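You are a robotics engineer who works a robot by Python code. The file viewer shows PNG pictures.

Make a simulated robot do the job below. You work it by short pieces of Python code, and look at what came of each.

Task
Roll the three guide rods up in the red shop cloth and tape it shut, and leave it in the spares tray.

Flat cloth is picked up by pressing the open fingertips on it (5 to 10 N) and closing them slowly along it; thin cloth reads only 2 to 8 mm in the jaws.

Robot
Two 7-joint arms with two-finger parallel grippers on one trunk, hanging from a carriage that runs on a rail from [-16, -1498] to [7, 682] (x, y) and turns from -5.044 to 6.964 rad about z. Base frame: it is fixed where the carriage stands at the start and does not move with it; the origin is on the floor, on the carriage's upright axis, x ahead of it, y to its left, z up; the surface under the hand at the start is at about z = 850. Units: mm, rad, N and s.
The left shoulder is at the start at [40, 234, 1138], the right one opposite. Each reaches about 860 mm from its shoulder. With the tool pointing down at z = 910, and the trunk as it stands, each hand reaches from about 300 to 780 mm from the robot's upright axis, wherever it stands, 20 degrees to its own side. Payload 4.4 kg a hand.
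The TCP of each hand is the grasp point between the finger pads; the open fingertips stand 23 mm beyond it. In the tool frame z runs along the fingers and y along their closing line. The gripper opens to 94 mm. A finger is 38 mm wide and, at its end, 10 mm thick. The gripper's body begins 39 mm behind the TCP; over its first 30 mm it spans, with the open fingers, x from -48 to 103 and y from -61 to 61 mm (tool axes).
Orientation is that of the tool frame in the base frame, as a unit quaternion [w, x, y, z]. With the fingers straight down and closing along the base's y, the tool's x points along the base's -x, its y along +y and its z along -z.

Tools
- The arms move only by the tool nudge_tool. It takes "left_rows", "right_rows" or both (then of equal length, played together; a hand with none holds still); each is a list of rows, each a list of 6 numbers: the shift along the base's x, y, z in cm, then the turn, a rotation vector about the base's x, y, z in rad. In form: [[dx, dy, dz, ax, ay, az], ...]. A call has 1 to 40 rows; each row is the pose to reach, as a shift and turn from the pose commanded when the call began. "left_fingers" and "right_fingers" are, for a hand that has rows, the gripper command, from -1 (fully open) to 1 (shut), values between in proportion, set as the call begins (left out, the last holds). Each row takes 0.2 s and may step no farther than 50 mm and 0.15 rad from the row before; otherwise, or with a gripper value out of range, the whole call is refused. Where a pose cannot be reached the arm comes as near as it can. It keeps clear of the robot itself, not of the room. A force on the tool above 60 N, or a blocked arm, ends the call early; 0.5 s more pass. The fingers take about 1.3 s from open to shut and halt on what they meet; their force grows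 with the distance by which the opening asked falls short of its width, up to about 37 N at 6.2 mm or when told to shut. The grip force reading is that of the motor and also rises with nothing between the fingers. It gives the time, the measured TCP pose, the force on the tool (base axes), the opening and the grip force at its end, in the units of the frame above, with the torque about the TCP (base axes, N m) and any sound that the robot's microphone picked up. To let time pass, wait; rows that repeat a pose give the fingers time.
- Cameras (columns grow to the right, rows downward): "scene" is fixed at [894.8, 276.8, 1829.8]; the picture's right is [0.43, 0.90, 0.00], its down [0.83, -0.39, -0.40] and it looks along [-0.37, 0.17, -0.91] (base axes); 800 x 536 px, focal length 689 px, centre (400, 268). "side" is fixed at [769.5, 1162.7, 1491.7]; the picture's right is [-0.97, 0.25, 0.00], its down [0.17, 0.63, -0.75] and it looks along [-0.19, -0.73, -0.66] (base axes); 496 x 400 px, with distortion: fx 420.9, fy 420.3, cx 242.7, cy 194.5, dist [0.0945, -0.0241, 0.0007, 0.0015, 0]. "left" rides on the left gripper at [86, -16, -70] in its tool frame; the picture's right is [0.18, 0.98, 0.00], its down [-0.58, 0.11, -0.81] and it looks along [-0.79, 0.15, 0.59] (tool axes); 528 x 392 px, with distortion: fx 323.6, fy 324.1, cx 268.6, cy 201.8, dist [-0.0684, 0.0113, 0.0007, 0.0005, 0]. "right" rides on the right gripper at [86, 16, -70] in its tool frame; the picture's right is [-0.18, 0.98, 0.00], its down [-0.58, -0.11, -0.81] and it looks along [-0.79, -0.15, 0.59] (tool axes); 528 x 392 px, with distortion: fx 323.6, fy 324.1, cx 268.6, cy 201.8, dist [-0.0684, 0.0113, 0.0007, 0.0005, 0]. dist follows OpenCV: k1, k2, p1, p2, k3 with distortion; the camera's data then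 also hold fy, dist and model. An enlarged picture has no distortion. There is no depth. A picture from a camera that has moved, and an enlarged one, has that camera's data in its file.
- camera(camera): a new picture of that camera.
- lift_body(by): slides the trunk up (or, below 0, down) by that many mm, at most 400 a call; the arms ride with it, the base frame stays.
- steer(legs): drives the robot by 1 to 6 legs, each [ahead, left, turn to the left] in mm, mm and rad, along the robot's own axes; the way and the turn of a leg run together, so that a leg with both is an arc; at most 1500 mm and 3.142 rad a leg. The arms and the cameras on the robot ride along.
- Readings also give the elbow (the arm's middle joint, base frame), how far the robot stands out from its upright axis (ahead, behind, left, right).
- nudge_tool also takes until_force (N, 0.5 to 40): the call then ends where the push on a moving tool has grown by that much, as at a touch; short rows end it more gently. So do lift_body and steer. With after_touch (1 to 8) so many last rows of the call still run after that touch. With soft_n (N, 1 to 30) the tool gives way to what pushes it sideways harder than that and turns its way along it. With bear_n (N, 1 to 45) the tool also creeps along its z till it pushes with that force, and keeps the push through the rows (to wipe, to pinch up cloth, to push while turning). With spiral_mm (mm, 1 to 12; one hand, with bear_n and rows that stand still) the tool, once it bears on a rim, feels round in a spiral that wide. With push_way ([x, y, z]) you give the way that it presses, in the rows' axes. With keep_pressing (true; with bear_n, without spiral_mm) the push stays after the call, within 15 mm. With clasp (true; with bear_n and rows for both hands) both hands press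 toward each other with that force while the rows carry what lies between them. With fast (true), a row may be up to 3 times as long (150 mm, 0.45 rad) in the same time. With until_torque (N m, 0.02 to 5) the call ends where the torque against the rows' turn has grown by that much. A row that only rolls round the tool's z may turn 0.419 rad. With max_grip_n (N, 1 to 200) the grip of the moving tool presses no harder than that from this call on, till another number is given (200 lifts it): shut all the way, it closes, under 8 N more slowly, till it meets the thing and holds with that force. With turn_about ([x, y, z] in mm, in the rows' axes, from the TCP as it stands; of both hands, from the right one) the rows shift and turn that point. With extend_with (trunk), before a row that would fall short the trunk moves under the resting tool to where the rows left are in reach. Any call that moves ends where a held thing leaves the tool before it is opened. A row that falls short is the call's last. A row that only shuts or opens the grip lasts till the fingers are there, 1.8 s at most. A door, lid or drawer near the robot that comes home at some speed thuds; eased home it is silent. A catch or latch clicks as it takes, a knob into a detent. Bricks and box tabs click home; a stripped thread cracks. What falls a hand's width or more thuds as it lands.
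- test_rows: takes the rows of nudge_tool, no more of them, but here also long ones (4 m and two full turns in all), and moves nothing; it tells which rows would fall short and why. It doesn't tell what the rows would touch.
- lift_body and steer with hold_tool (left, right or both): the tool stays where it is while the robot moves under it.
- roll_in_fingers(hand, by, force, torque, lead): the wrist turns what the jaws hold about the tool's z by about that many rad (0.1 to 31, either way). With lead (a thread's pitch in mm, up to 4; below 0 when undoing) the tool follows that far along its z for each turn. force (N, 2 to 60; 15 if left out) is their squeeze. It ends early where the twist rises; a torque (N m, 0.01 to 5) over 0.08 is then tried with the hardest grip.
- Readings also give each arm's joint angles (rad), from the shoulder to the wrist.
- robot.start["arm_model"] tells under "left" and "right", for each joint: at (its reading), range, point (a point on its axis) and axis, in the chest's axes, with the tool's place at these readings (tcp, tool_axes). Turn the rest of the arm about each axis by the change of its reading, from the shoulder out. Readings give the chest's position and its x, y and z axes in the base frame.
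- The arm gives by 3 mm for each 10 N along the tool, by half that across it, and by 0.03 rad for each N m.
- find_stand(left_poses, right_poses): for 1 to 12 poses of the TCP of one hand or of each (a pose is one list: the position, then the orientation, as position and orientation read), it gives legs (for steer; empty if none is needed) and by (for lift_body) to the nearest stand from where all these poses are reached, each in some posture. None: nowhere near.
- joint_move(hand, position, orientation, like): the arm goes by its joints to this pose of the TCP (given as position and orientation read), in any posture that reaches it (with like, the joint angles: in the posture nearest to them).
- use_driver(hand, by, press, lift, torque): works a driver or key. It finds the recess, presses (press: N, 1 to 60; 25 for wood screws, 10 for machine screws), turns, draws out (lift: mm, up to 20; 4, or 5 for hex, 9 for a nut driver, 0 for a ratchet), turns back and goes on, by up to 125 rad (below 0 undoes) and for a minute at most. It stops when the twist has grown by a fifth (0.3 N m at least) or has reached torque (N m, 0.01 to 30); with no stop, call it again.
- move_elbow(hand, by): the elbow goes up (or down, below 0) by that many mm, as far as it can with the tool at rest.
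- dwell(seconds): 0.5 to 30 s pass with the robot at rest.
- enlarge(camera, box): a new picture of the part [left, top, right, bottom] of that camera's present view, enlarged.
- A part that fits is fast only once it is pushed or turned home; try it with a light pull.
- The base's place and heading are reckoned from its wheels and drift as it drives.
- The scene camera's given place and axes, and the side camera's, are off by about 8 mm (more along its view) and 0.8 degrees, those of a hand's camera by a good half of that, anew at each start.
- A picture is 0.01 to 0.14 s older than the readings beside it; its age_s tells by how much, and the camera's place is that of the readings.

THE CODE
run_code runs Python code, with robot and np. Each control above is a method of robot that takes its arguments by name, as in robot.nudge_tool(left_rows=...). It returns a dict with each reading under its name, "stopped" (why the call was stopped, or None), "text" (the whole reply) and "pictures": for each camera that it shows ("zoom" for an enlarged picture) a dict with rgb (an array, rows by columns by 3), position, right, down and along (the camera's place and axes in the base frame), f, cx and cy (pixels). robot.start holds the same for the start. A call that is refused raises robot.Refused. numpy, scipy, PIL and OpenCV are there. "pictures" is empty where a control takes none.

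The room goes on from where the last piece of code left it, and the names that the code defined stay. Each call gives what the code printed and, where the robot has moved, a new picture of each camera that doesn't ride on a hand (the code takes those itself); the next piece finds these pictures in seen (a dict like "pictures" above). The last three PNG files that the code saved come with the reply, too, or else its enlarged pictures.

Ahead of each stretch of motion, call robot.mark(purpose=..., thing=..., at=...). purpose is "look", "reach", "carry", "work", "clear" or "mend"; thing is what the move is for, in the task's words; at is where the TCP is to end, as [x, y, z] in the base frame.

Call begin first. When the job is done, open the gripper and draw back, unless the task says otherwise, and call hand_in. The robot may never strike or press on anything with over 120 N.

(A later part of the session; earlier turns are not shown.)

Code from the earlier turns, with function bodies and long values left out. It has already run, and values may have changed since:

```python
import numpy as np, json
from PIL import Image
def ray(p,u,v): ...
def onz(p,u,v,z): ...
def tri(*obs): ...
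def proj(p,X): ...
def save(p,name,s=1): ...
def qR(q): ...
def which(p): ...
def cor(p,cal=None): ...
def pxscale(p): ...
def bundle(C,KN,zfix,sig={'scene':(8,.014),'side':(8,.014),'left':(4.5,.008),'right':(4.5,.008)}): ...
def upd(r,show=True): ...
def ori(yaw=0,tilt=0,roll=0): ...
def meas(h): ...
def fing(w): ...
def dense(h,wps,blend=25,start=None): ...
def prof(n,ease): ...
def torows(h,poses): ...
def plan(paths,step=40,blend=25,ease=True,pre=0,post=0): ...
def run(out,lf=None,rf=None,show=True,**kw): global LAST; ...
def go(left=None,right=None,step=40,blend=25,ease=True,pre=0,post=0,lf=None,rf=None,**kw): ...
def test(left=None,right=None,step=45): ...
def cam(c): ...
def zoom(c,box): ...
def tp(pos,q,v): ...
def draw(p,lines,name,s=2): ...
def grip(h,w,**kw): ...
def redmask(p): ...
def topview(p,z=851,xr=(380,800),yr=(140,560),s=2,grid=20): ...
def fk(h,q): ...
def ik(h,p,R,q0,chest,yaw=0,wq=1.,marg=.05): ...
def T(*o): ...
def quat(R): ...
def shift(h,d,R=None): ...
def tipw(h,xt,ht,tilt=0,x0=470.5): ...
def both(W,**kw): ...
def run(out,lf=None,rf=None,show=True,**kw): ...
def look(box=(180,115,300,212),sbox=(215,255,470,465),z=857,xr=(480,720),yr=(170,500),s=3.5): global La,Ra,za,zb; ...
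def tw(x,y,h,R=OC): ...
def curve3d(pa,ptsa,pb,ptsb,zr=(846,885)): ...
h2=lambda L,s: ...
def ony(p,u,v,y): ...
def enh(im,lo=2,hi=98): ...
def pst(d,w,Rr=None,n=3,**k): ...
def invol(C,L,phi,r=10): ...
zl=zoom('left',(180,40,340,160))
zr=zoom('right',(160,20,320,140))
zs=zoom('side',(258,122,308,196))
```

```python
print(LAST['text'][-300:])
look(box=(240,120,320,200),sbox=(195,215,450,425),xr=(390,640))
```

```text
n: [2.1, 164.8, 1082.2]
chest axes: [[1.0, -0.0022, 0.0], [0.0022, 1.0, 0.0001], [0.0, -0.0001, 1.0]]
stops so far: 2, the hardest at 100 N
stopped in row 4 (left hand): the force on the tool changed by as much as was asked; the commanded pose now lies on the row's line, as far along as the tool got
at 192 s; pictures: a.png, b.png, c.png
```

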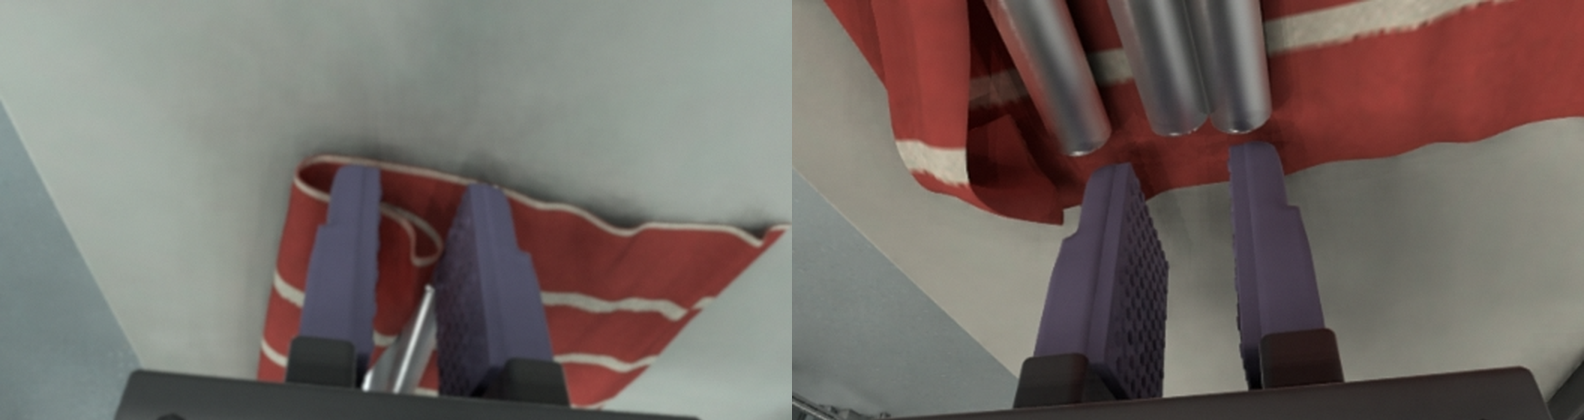

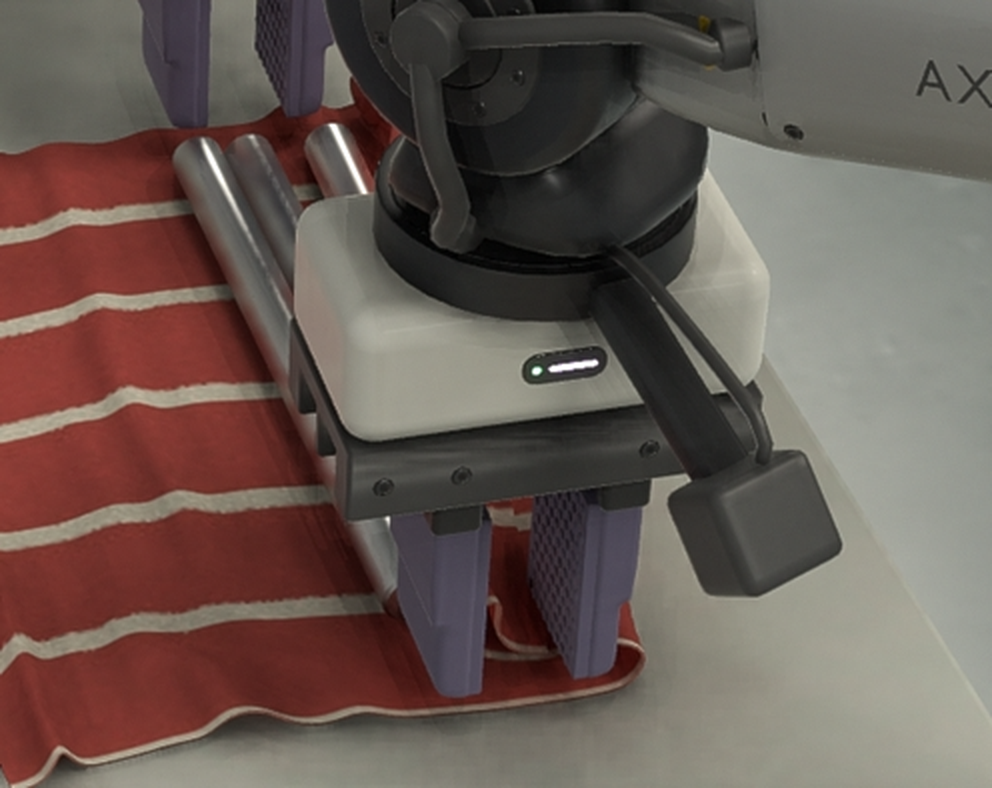

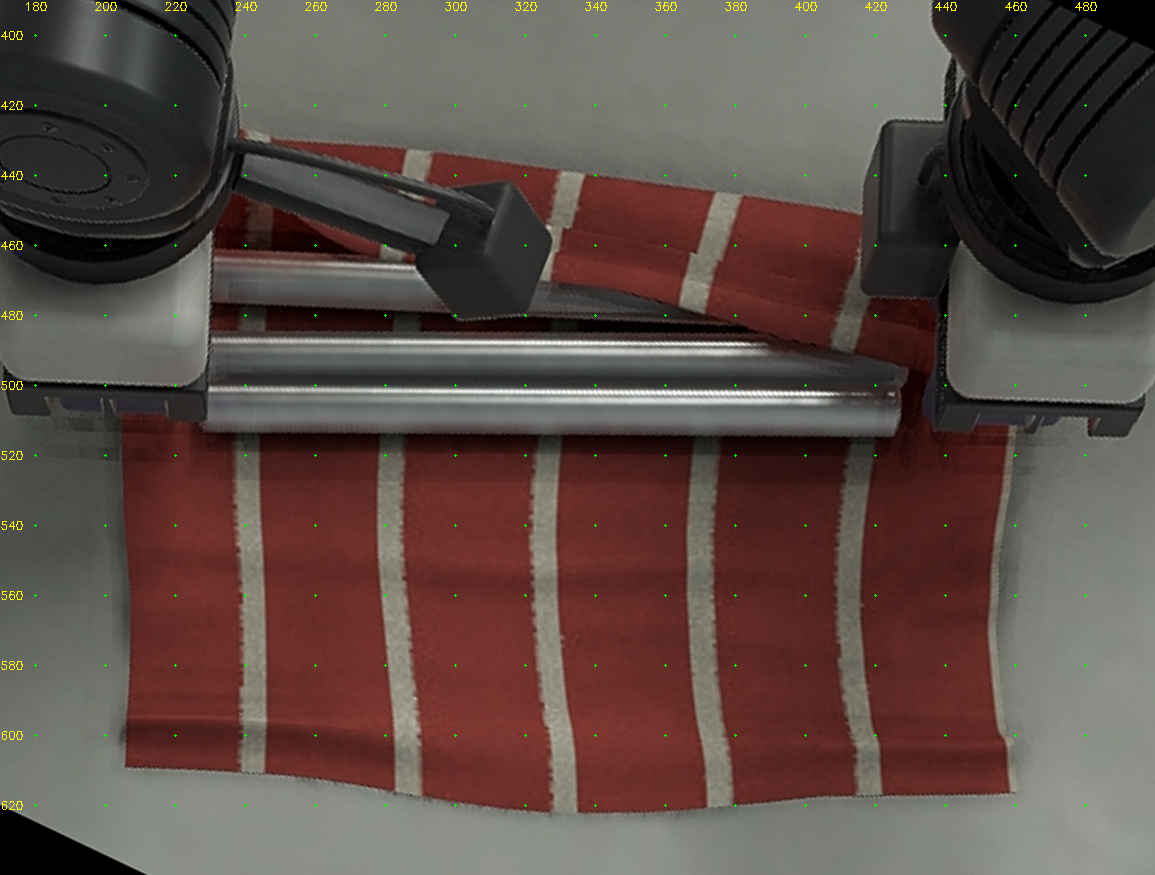

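```python
zr=zoom('right',(0,0,260,190));zl=zoom('left',(150,80,350,270));zs=zoom('side',(250,118,290,150))
save(zr,'a.png',2);save(zl,'b.png',1.6);save(zs,'c.png',2)
```

```text
at 192 s; pictures: a.png, b.png, c.png
```

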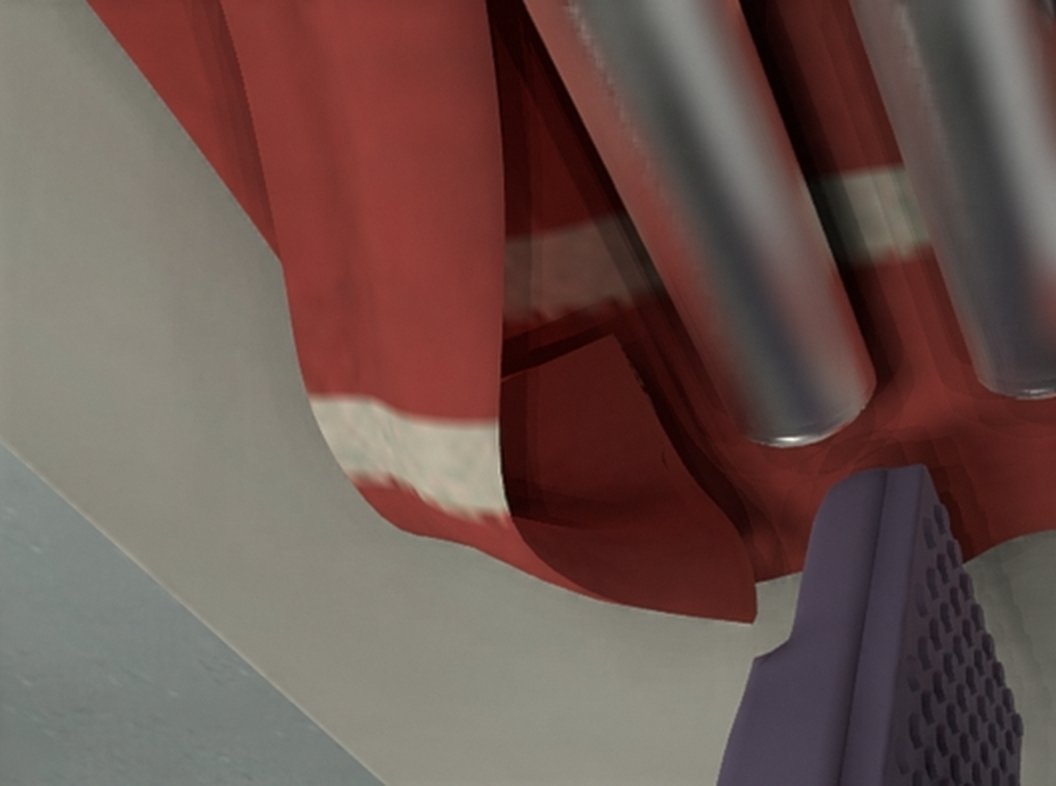

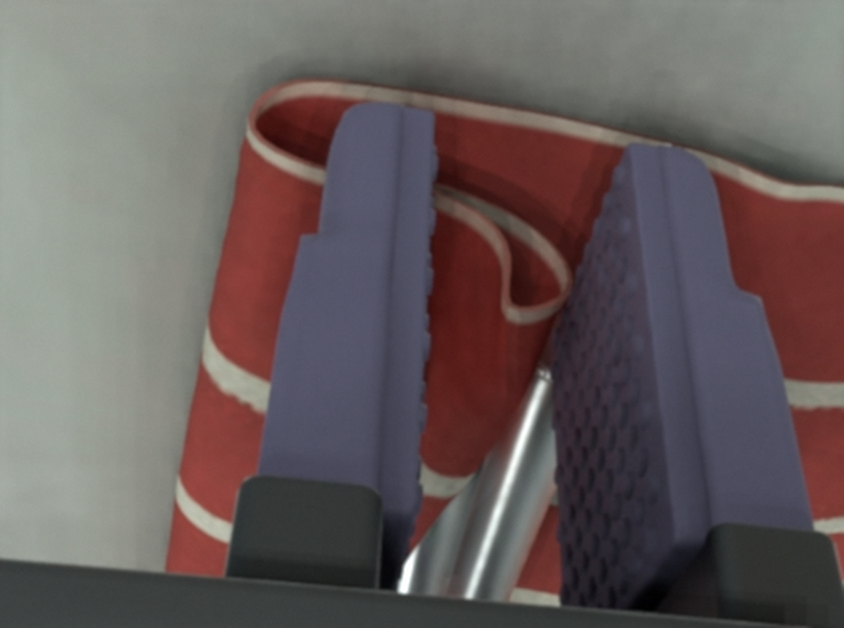

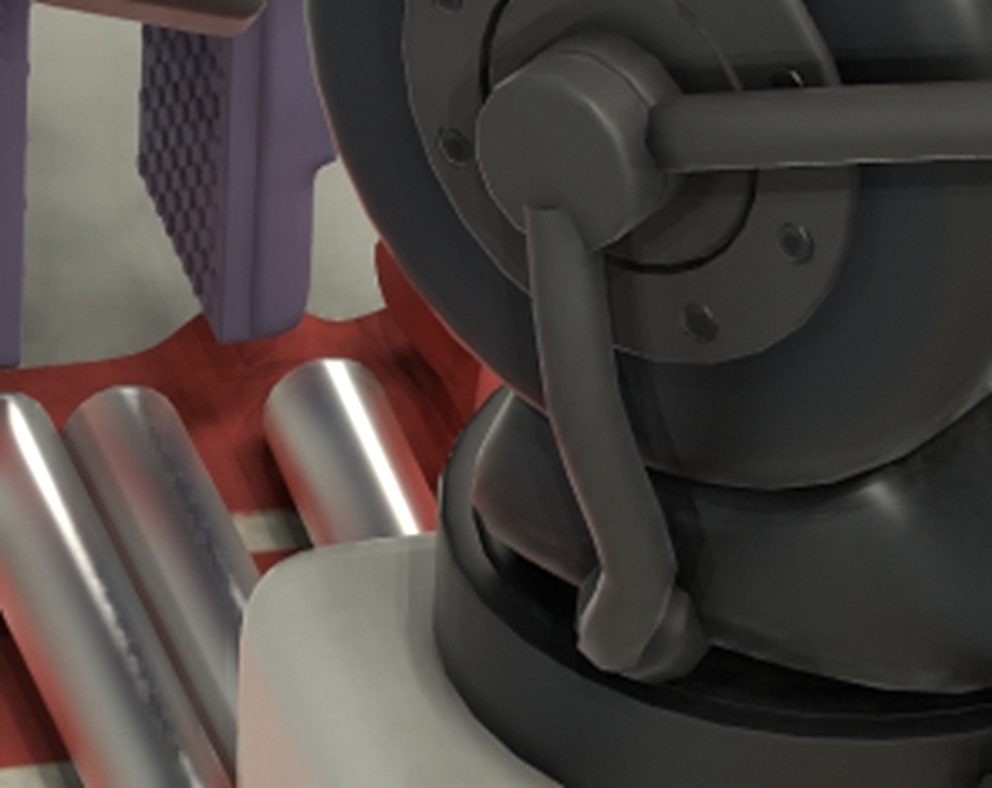

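```python
zr0=zr
robot.mark(purpose='mend',thing='inner hem of the red shop cloth, which jumped back off the rods',at=[452,250,918])
out=plan({'right':[tw(490,208,42),tw(456,236,50)]},step=16,blend=15)
n=len(out['right']);pl=[tw(496,452,11.5),tw(499,452,10.5)]
out['left']=pl+[pl[-1]]*(n-2)
run(out,lf=0,rf=30)
zr=zoom('right',(130,0,400,200));zs=zoom('side',(250,118,300,158));zt=zoom('scene',(215,255,335,345))
save(zr,'a.png',2);save(zs,'b.png',2);save(zt,'c.png',1.3)
```

```text
t 193.6 stopped: None
   right [456.4, 234.6, 924.2] cmd [456. 236. 923.] F [-0.4, -0.7, 0.4] T [-0.02, 0.0, 0.0] open 29.9 g 0.0
   left [498.8, 450.7, 882.6] cmd [499.  452.  883.5] F [-0.2, 0.9, 0.9] T [0.01, 0.04, 0.0] open 1.7 g 36.5
at 194 s; pictures: scene, side, a.png, b.png, c.png
```

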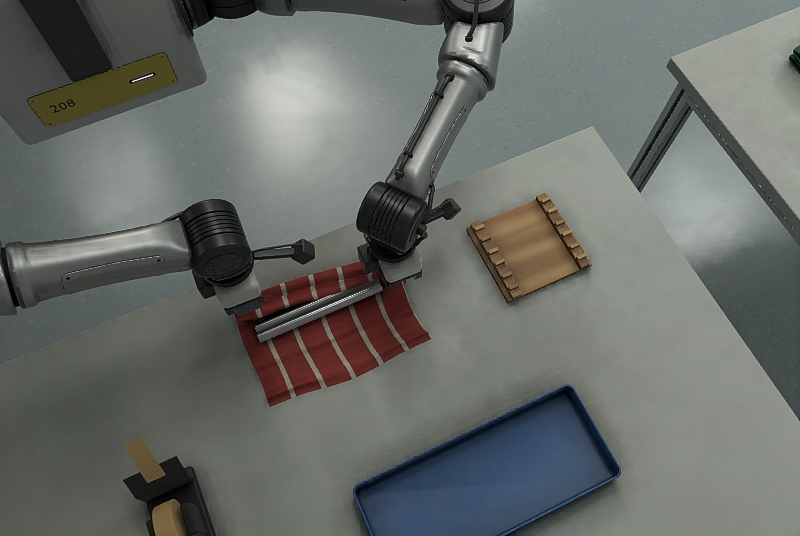

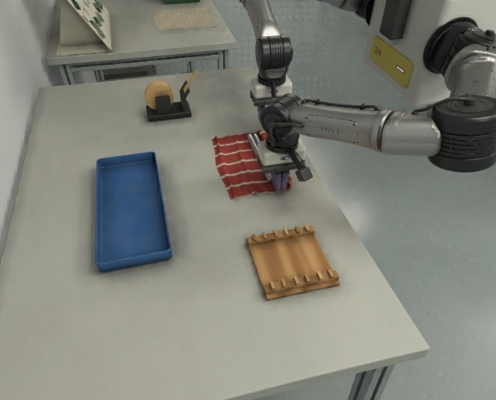

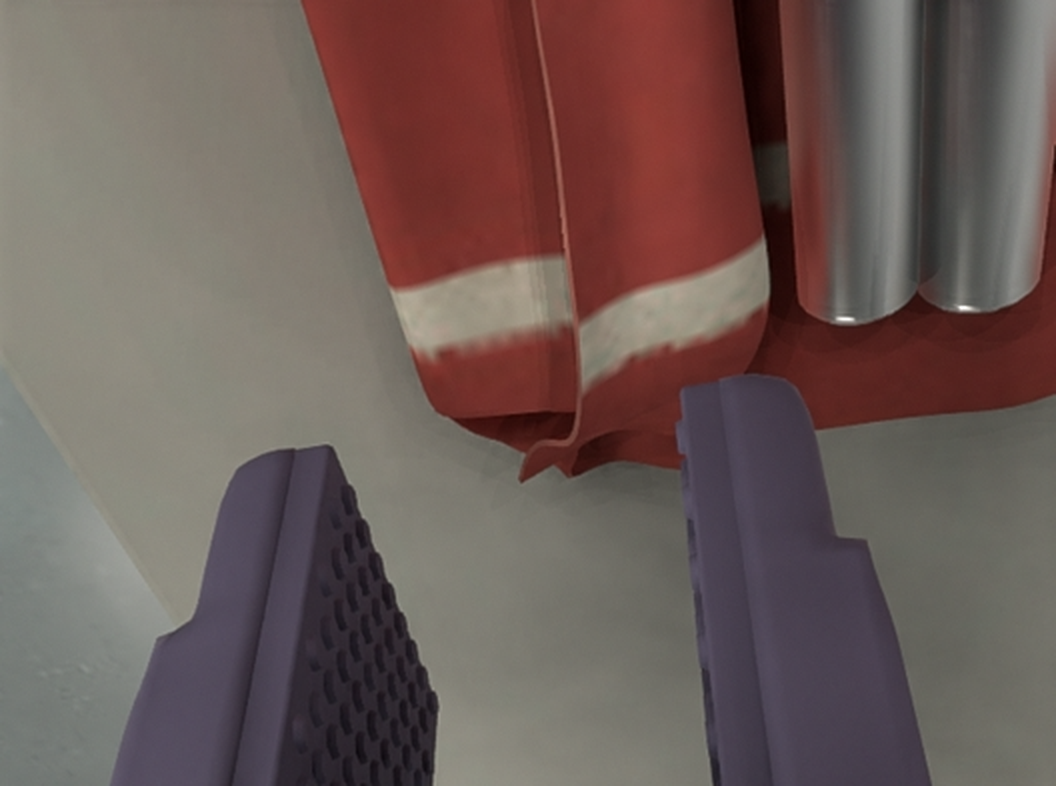

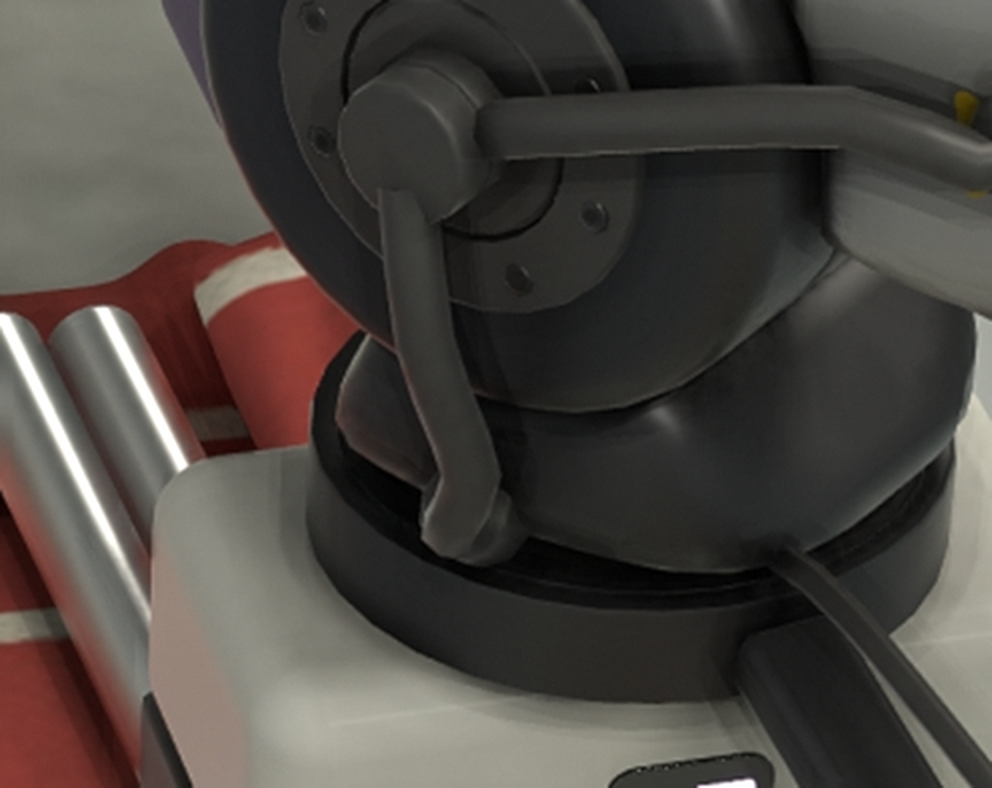

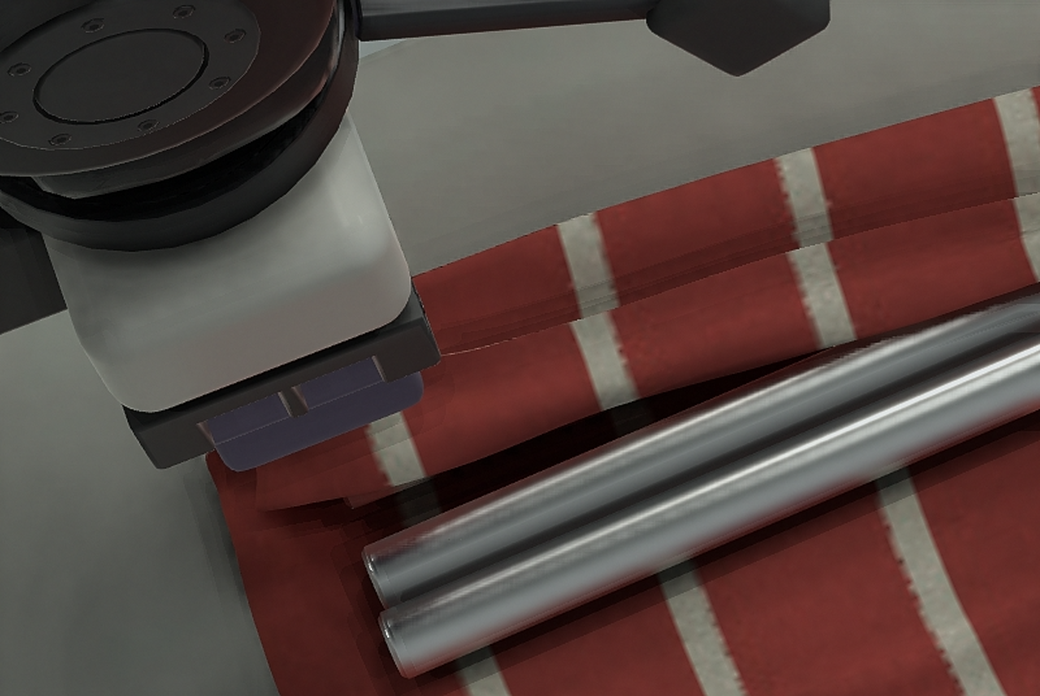

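```python
zr1=zr
zr=zoom('right',(200,60,380,160));zt=zoom('scene',(225,295,285,345))
save(zr,'a.png',2);save(zt,'b.png',1.2)
a=topview(cam('right'),z=866,xr=(420,530),yr=(190,310),s=6,grid=10);b=topview(zoom('scene',(225,255,385,355)),z=866,xr=(420,530),yr=(190,310),s=6,grid=10)
Image.fromarray(np.hstack([a,b])).save('c.png')
```

```text
at 194 s; pictures: a.png, b.png, c.png
```

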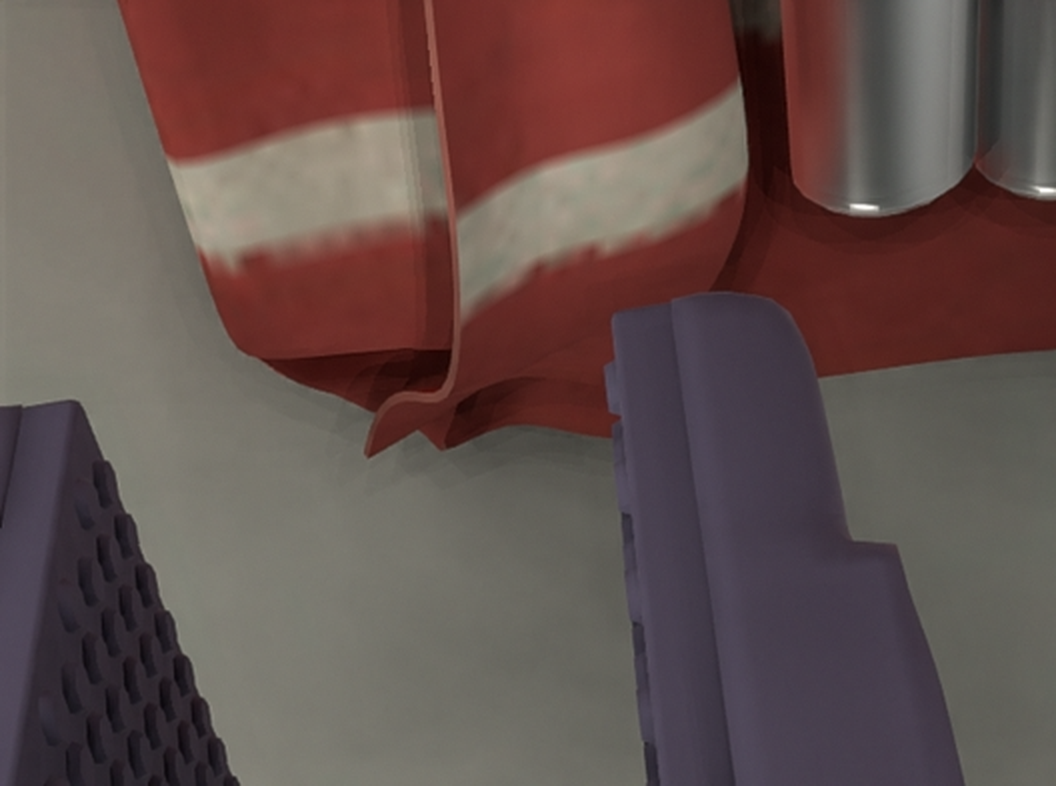

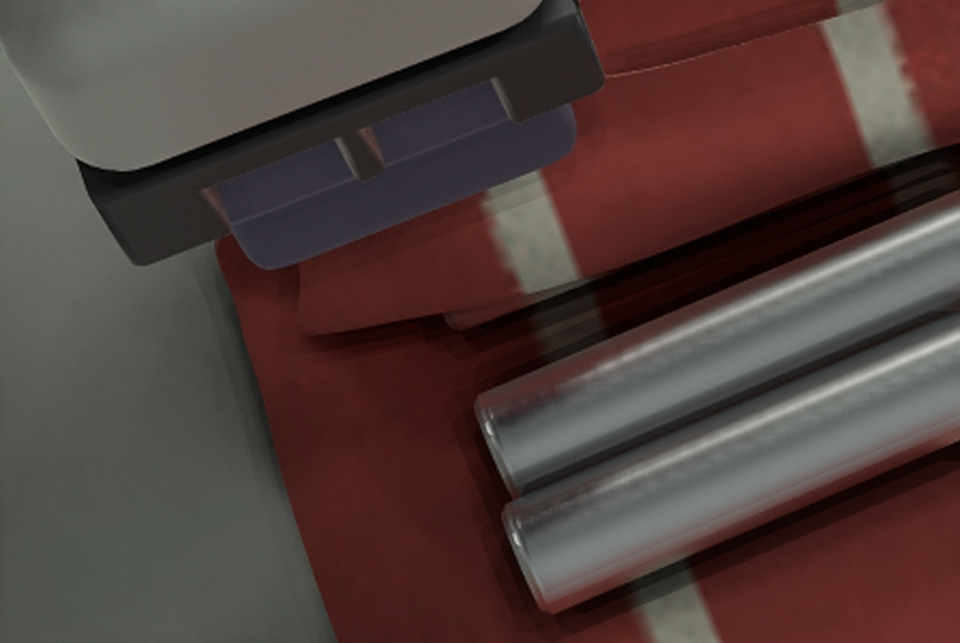

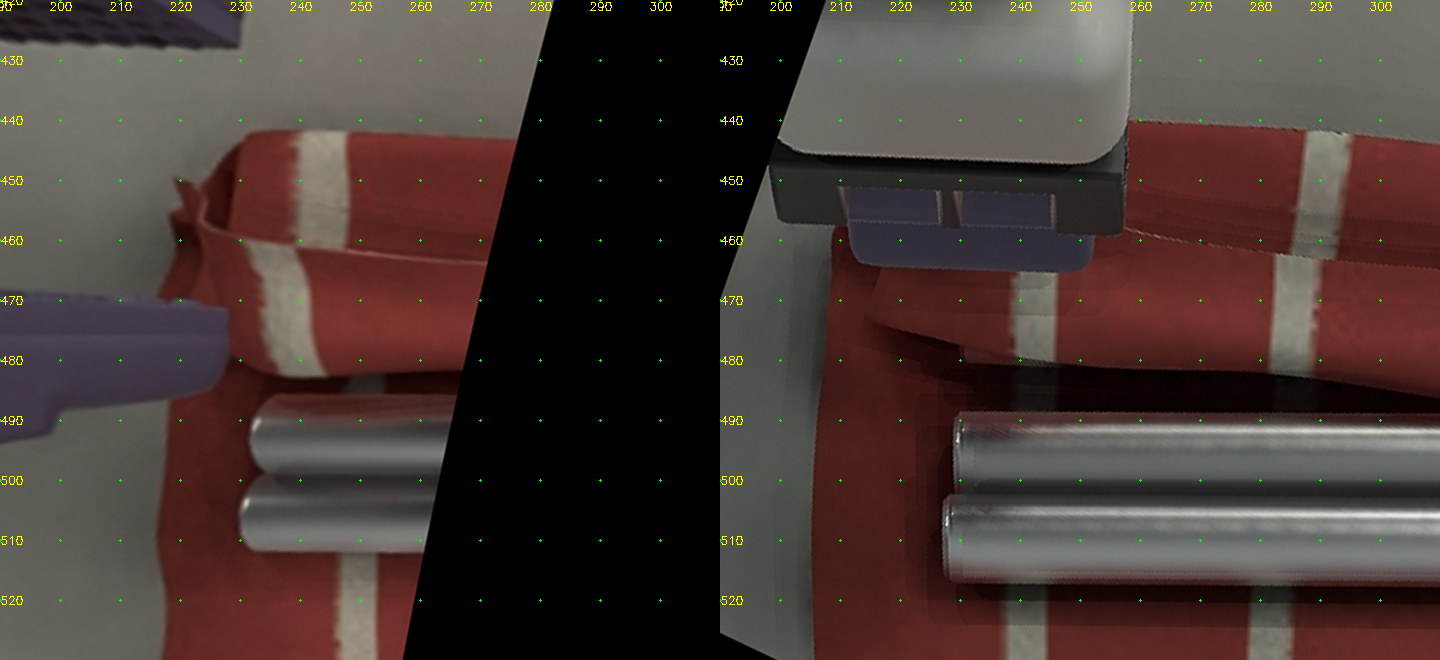

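```python
go(left=[tw(503,453,21),tw(520,455,22),tw(533,456,17)],step=5,blend=8)
look(box=(240,120,320,200),sbox=(195,215,450,425),xr=(410,660))
```

```text
t 196.3 stopped: None
   left [531.6, 455.4, 889.6] cmd [533. 456. 890.] F [-0.1, 1.3, 0.3] T [0.0, 0.02, -0.02] open 1.7 g 37.8
at 197 s; pictures: scene, side, a.png, b.png, c.png
```

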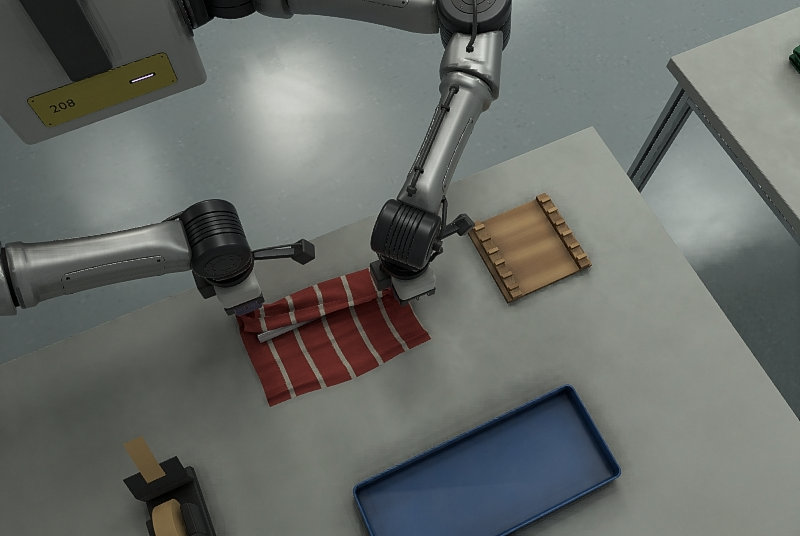

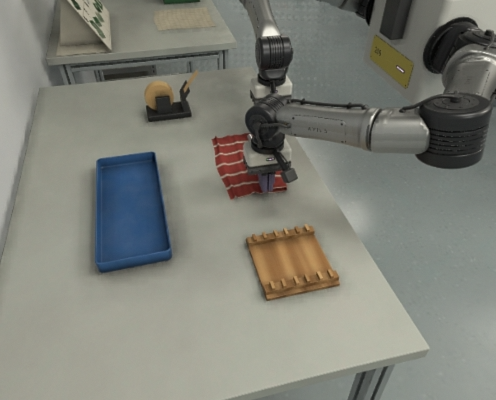

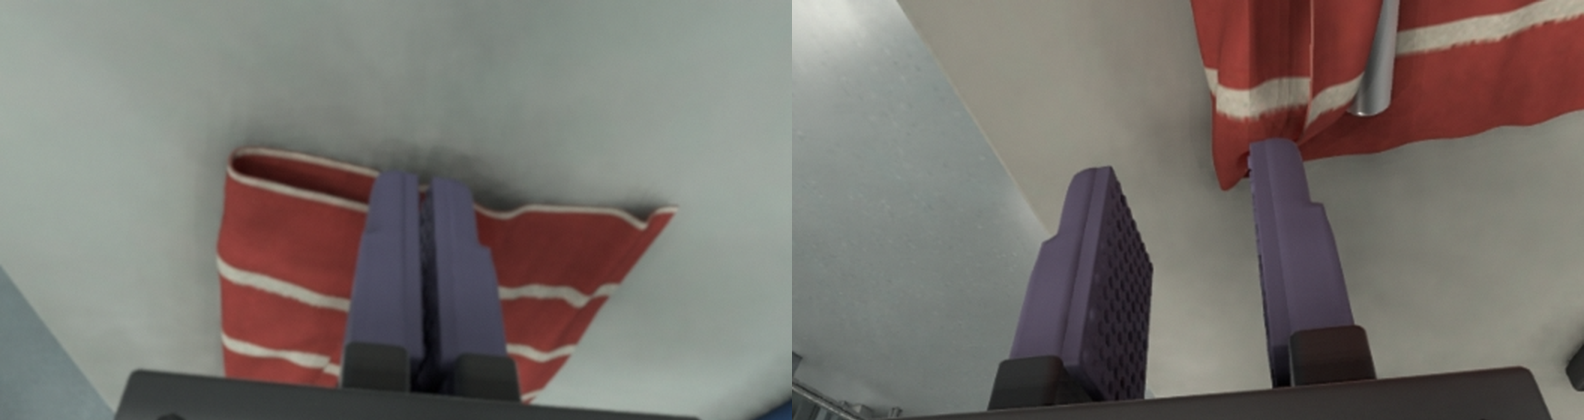

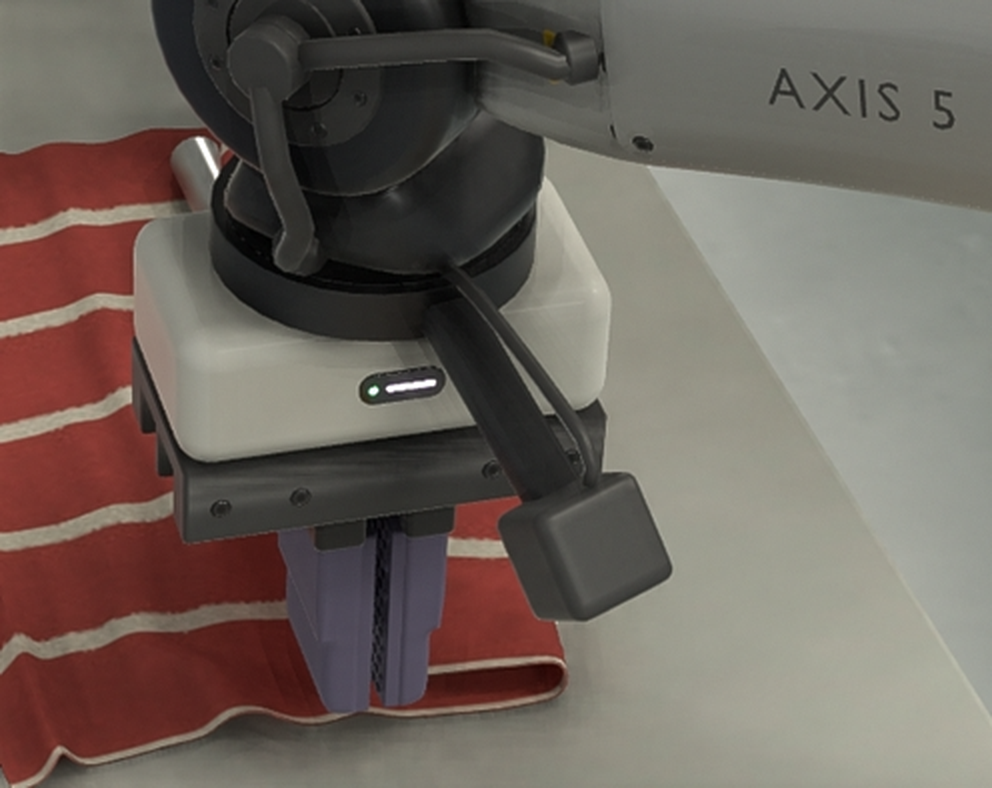

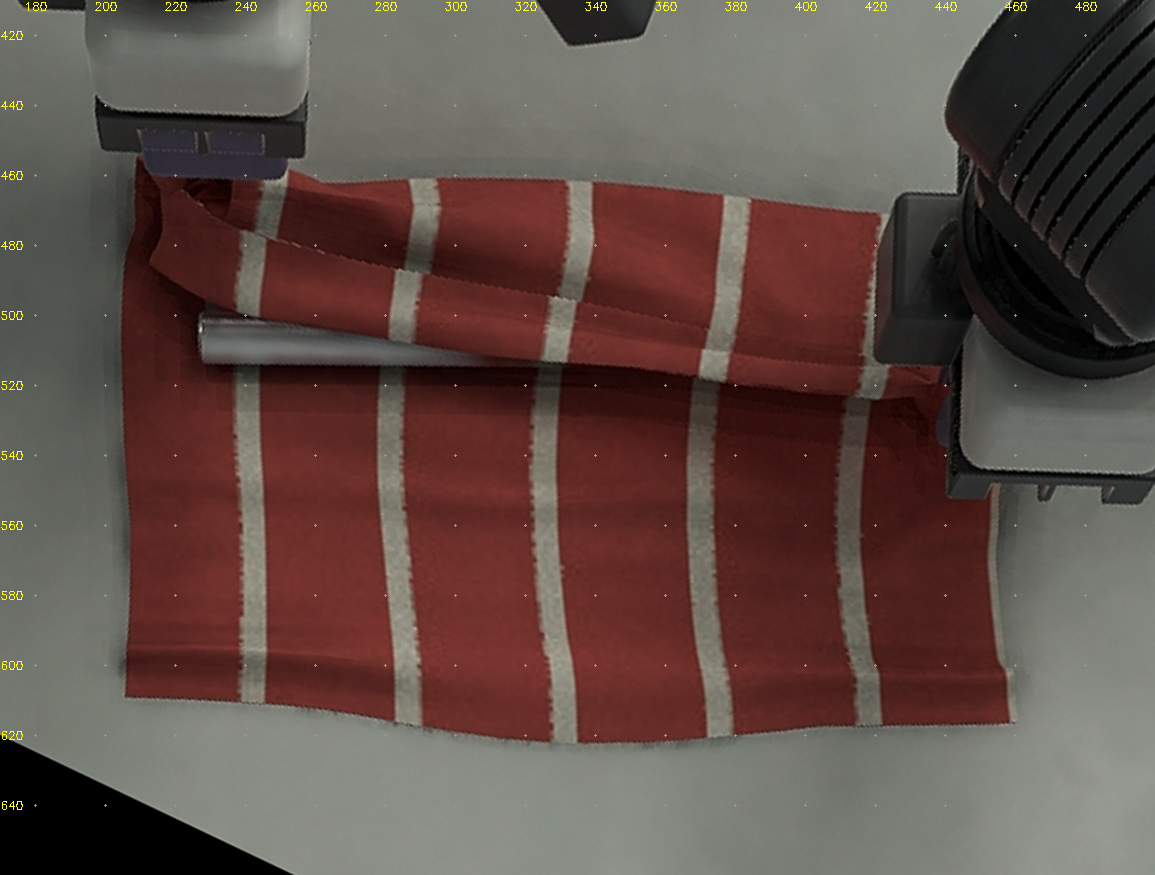

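```python
zr=zoom('right',(255,20,415,140));zt=zoom('scene',(228,305,278,350))
save(zr,'a.png',2);im=np.clip(zt['rgb'].astype(float)*1.8,0,255).astype('uint8');Image.fromarray(im).resize((int(im.shape[1]*1.4),int(im.shape[0]*1.4))).save('b.png')
```

```text
at 197 s; pictures: a.png, b.png
```

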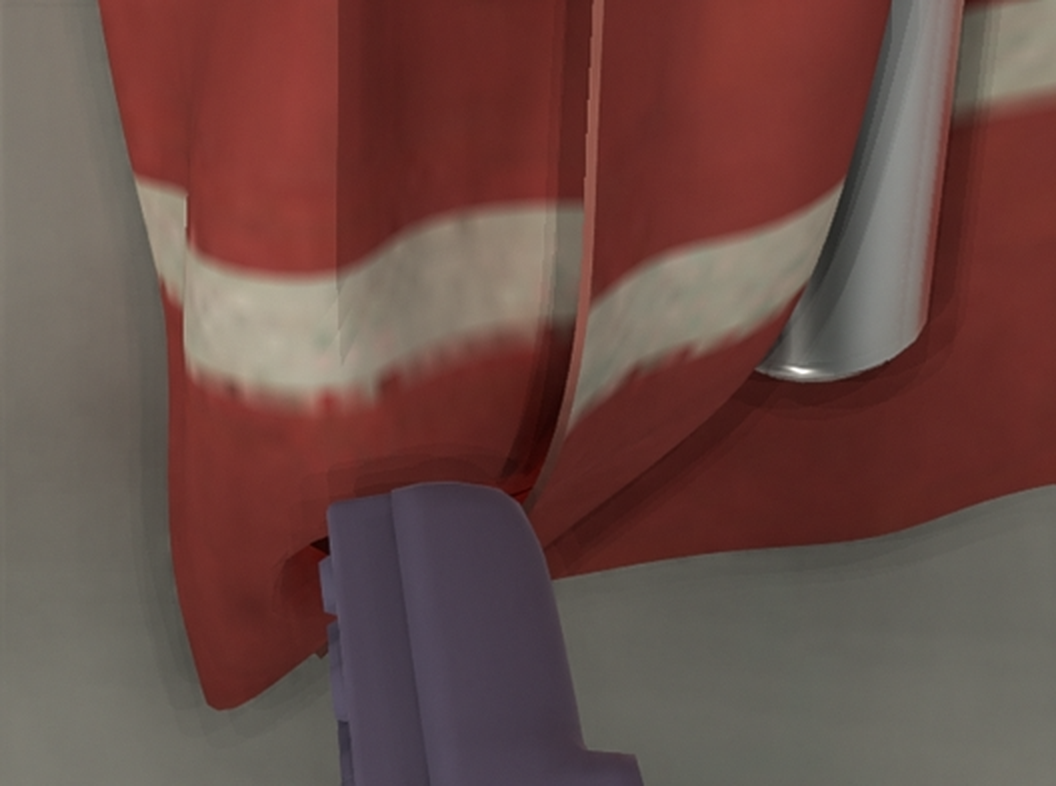

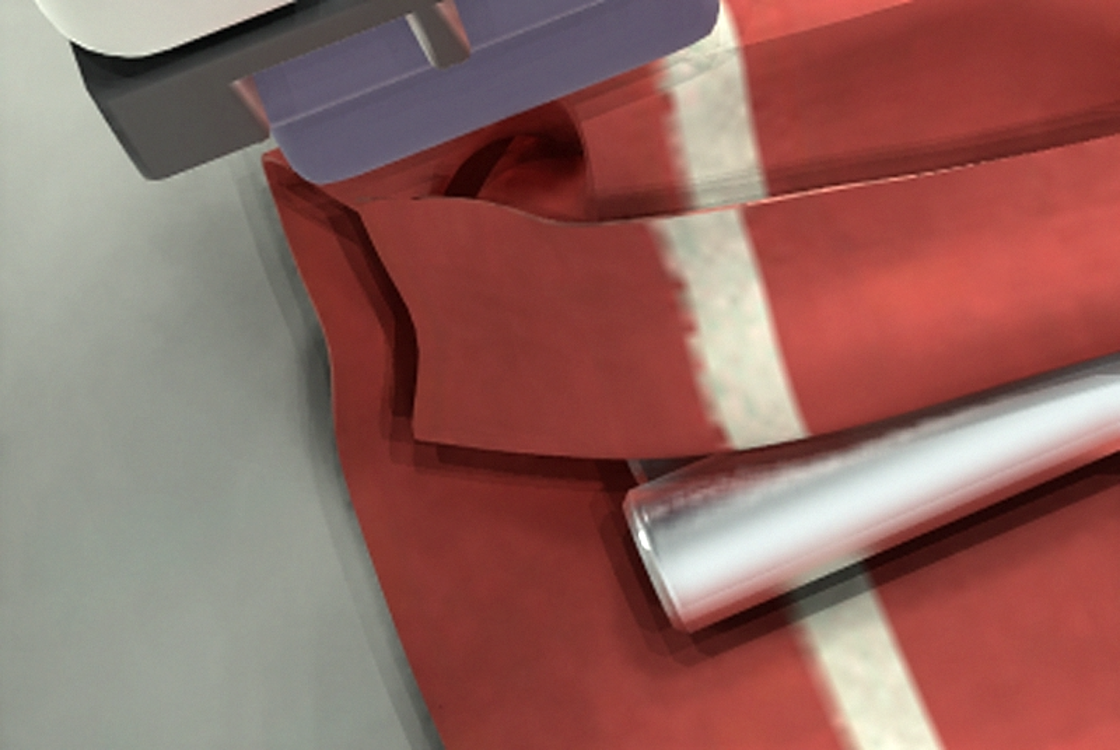

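```python
zt0=zt
go(right=[tw(478,205,38)],rf=34,step=16)
zr=zoom('right',(150,10,350,160));save(zr,'a.png',2)
```

```text
t 197.8 stopped: None
   right [479.5, 203.1, 910.8] cmd [478. 205. 911.] F [0.5, 0.0, 1.1] T [-0.01, 0.0, 0.01] open 33.9 g 0.1
at 198 s; pictures: scene, side, a.png
```

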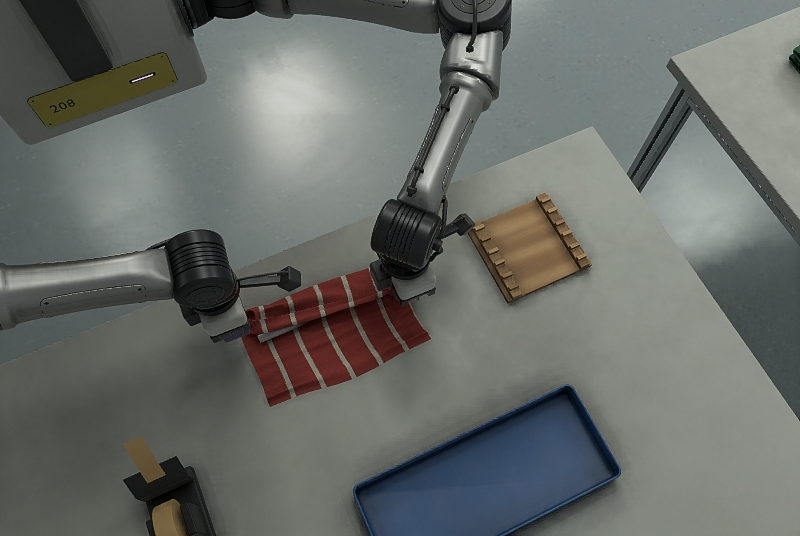

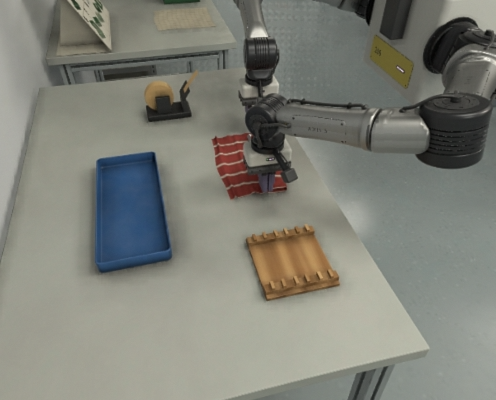

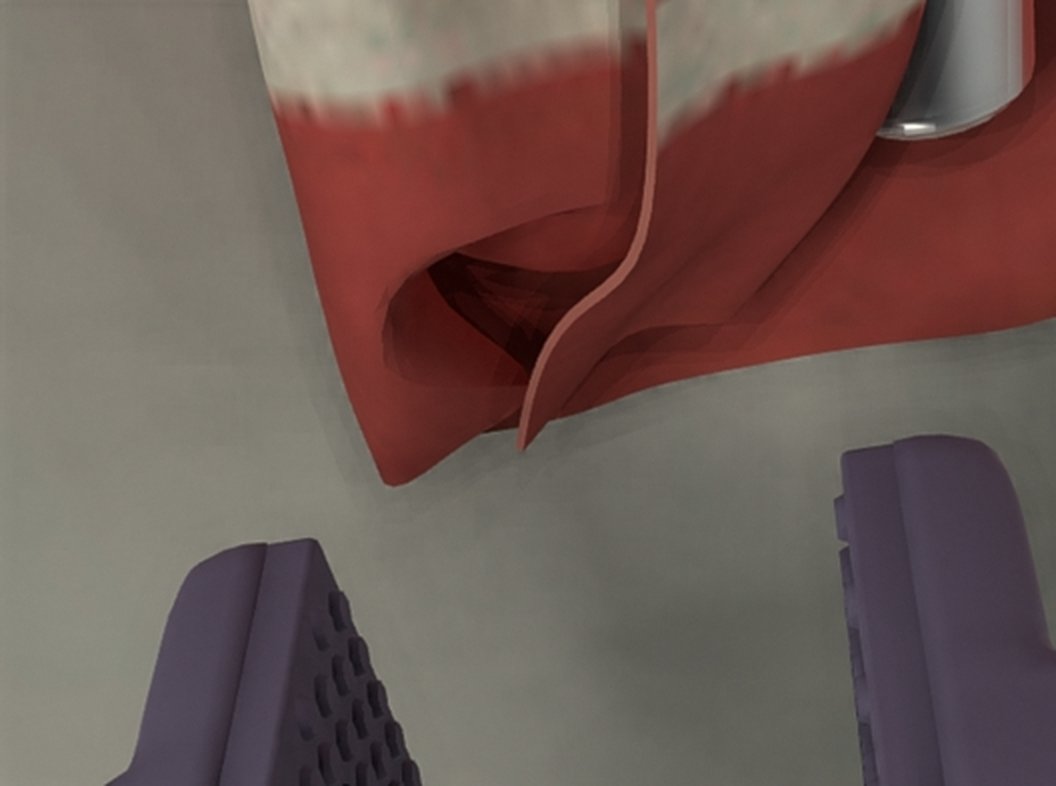

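```python
for n,a,b in (('corner tab',(523,450),(360,205)),('fold corner',(742,320),(415,440)),('rear corner',(392,485),(268,155)),('edge at stripe',(655,150),(652,219)),('edge bend',(630,270),(540,217))):
    print(n,T((zr,a[0]/2,a[1]/2),(zt0,b[0]/1.4,b[1]/1.4)))
print(curve3d(zr,[(u/2,v/2) for u,v in [(523,450),(540,360),(575,312),(630,270),(650,200),(655,100),(652,10)]],zt0,[(u/1.4,v/1.4) for u,v in [(360,205),(400,198),(450,197),(500,205),(550,220),(600,222),(700,212),(800,197),(1000,160)]],zr=(852,895)))
```

```text
corner tab (array([472.4, 217. , 875.7]), [0.7, 0.7])
fold corner (array([488.7, 213.2, 859.3]), [1.2, 1.2])
rear corner (array([459.5, 210.4, 866.2]), [0.1, 0.1])
edge at stripe (array([487.6, 240. , 883.5]), [0.3, 0.3])
edge bend (array([483.5, 231.6, 881.9]), [1.3, 1.3])
[[473.9, 219.8, 879.2], [476.8, 225.8, 878.5], [480.2, 229.5, 880.0], [484.8, 233.3, 883.2], [487.0, 238.1, 884.8], [488.5, 243.1, 883.8], [489.2, 247.1, 882.2]]
at 198 s; pictures: none, as the robot has not moved
```

```python
OY=ori(-20)
go(right=[tw(483,230,42,OY)],rf=19,step=16)
go(right=[tw(483.5,231,23,OY)],step=4,ease=False,until_force=3)
zr=zoom('right',(150,10,400,200));save(zr,'a.png',2)
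```

```text
t 199.9 stopped: None
   right [483.5, 228.4, 915.4] cmd [483. 230. 915.] F [0.1, 0.1, -0.2] T [0.02, 0.0, 0.0] open 19.0 g 0.0
t 201.3 stopped: None
   right [483.1, 229.0, 896.9] cmd [483.5 231.  896. ] F [-0.5, 0.1, 0.0] T [-0.01, -0.02, 0.01] open 19.0 g 0.0
at 201 s; pictures: scene, side, a.png
```

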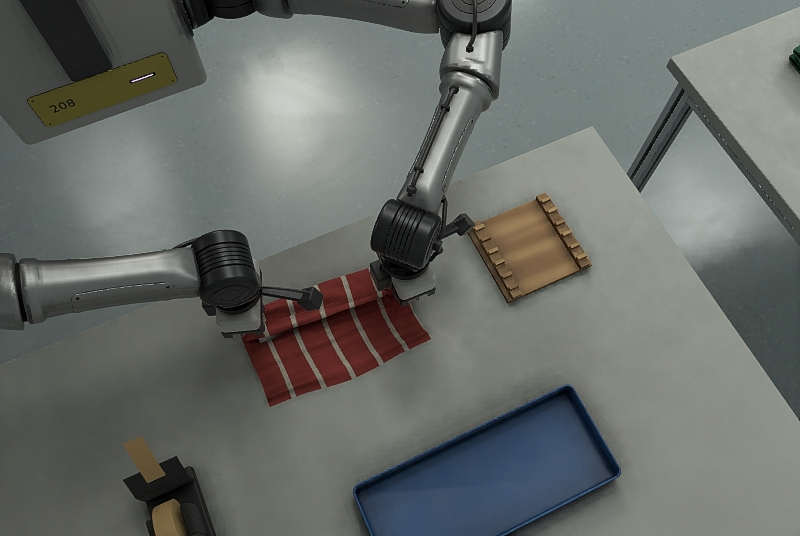

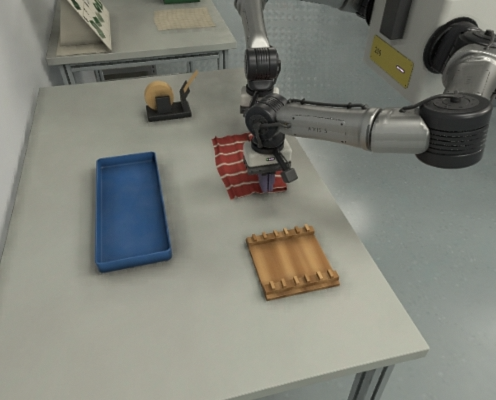

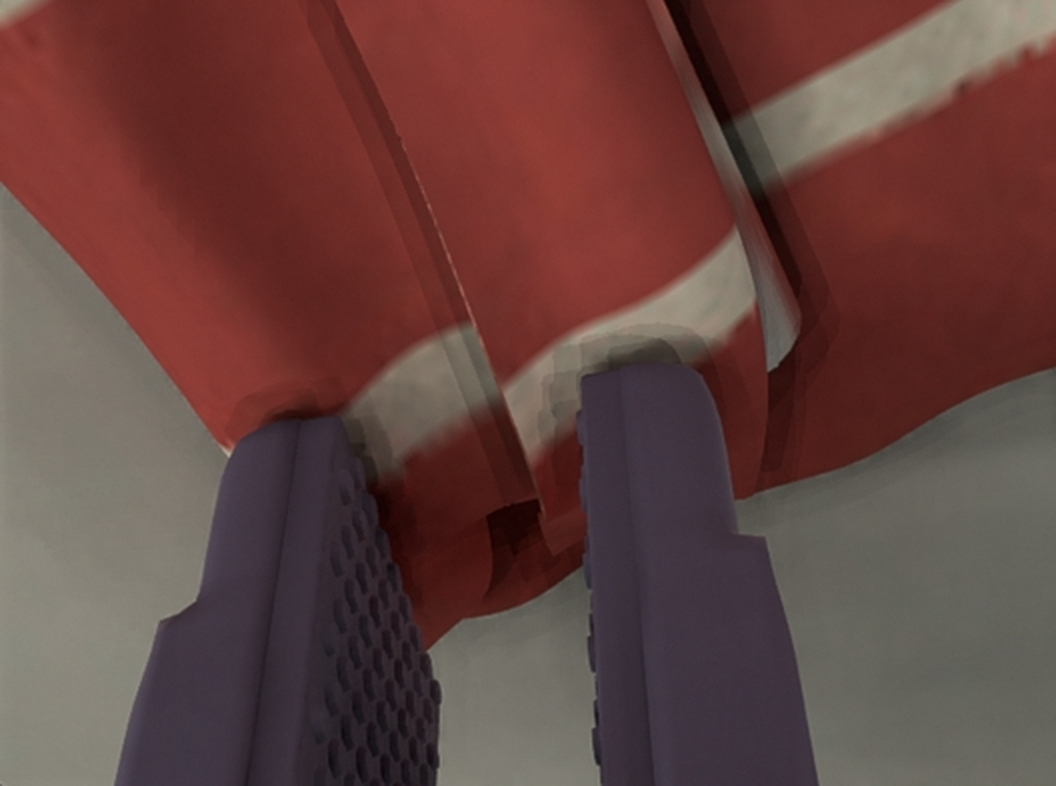

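```python
zt=zoom('scene',(235,295,305,350));zs=zoom('side',(245,118,290,154))
im=np.clip(zt['rgb'].astype(float)*1.8,0,255).astype('uint8');Image.fromarray(im).resize((int(im.shape[1]*1.4),int(im.shape[0]*1.4))).save('a.png')
save(zs,'b.png',2)
for z in (868,872,876,880):
    print(z,[onz(cor(zr),u/2,v/2,z).round(1)[:2] for u,v in ((505,390),(533,470),(553,553),(400,135),(735,228))])
```

```text
868 [array([491. , 242.1]), array([488.7, 233. ]), array([485.2, 222.8]), array([495.8, 265.6]), array([514.5, 245.8])]
872 [array([492.5, 244.7]), array([490.3, 235.9]), array([487. , 226.1]), array([497. , 267.2]), array([515. , 248.2])]
876 [array([493.9, 247.2]), array([491.9, 238.9]), array([488.7, 229.5]), array([498.3, 268.8]), array([515.5, 250.6])]
880 [array([495.4, 249.7]), array([493.4, 241.8]), array([490.4, 232.8]), array([499.6, 270.4]), array([516., 253.])]
at 201 s; pictures: a.png, b.png
```

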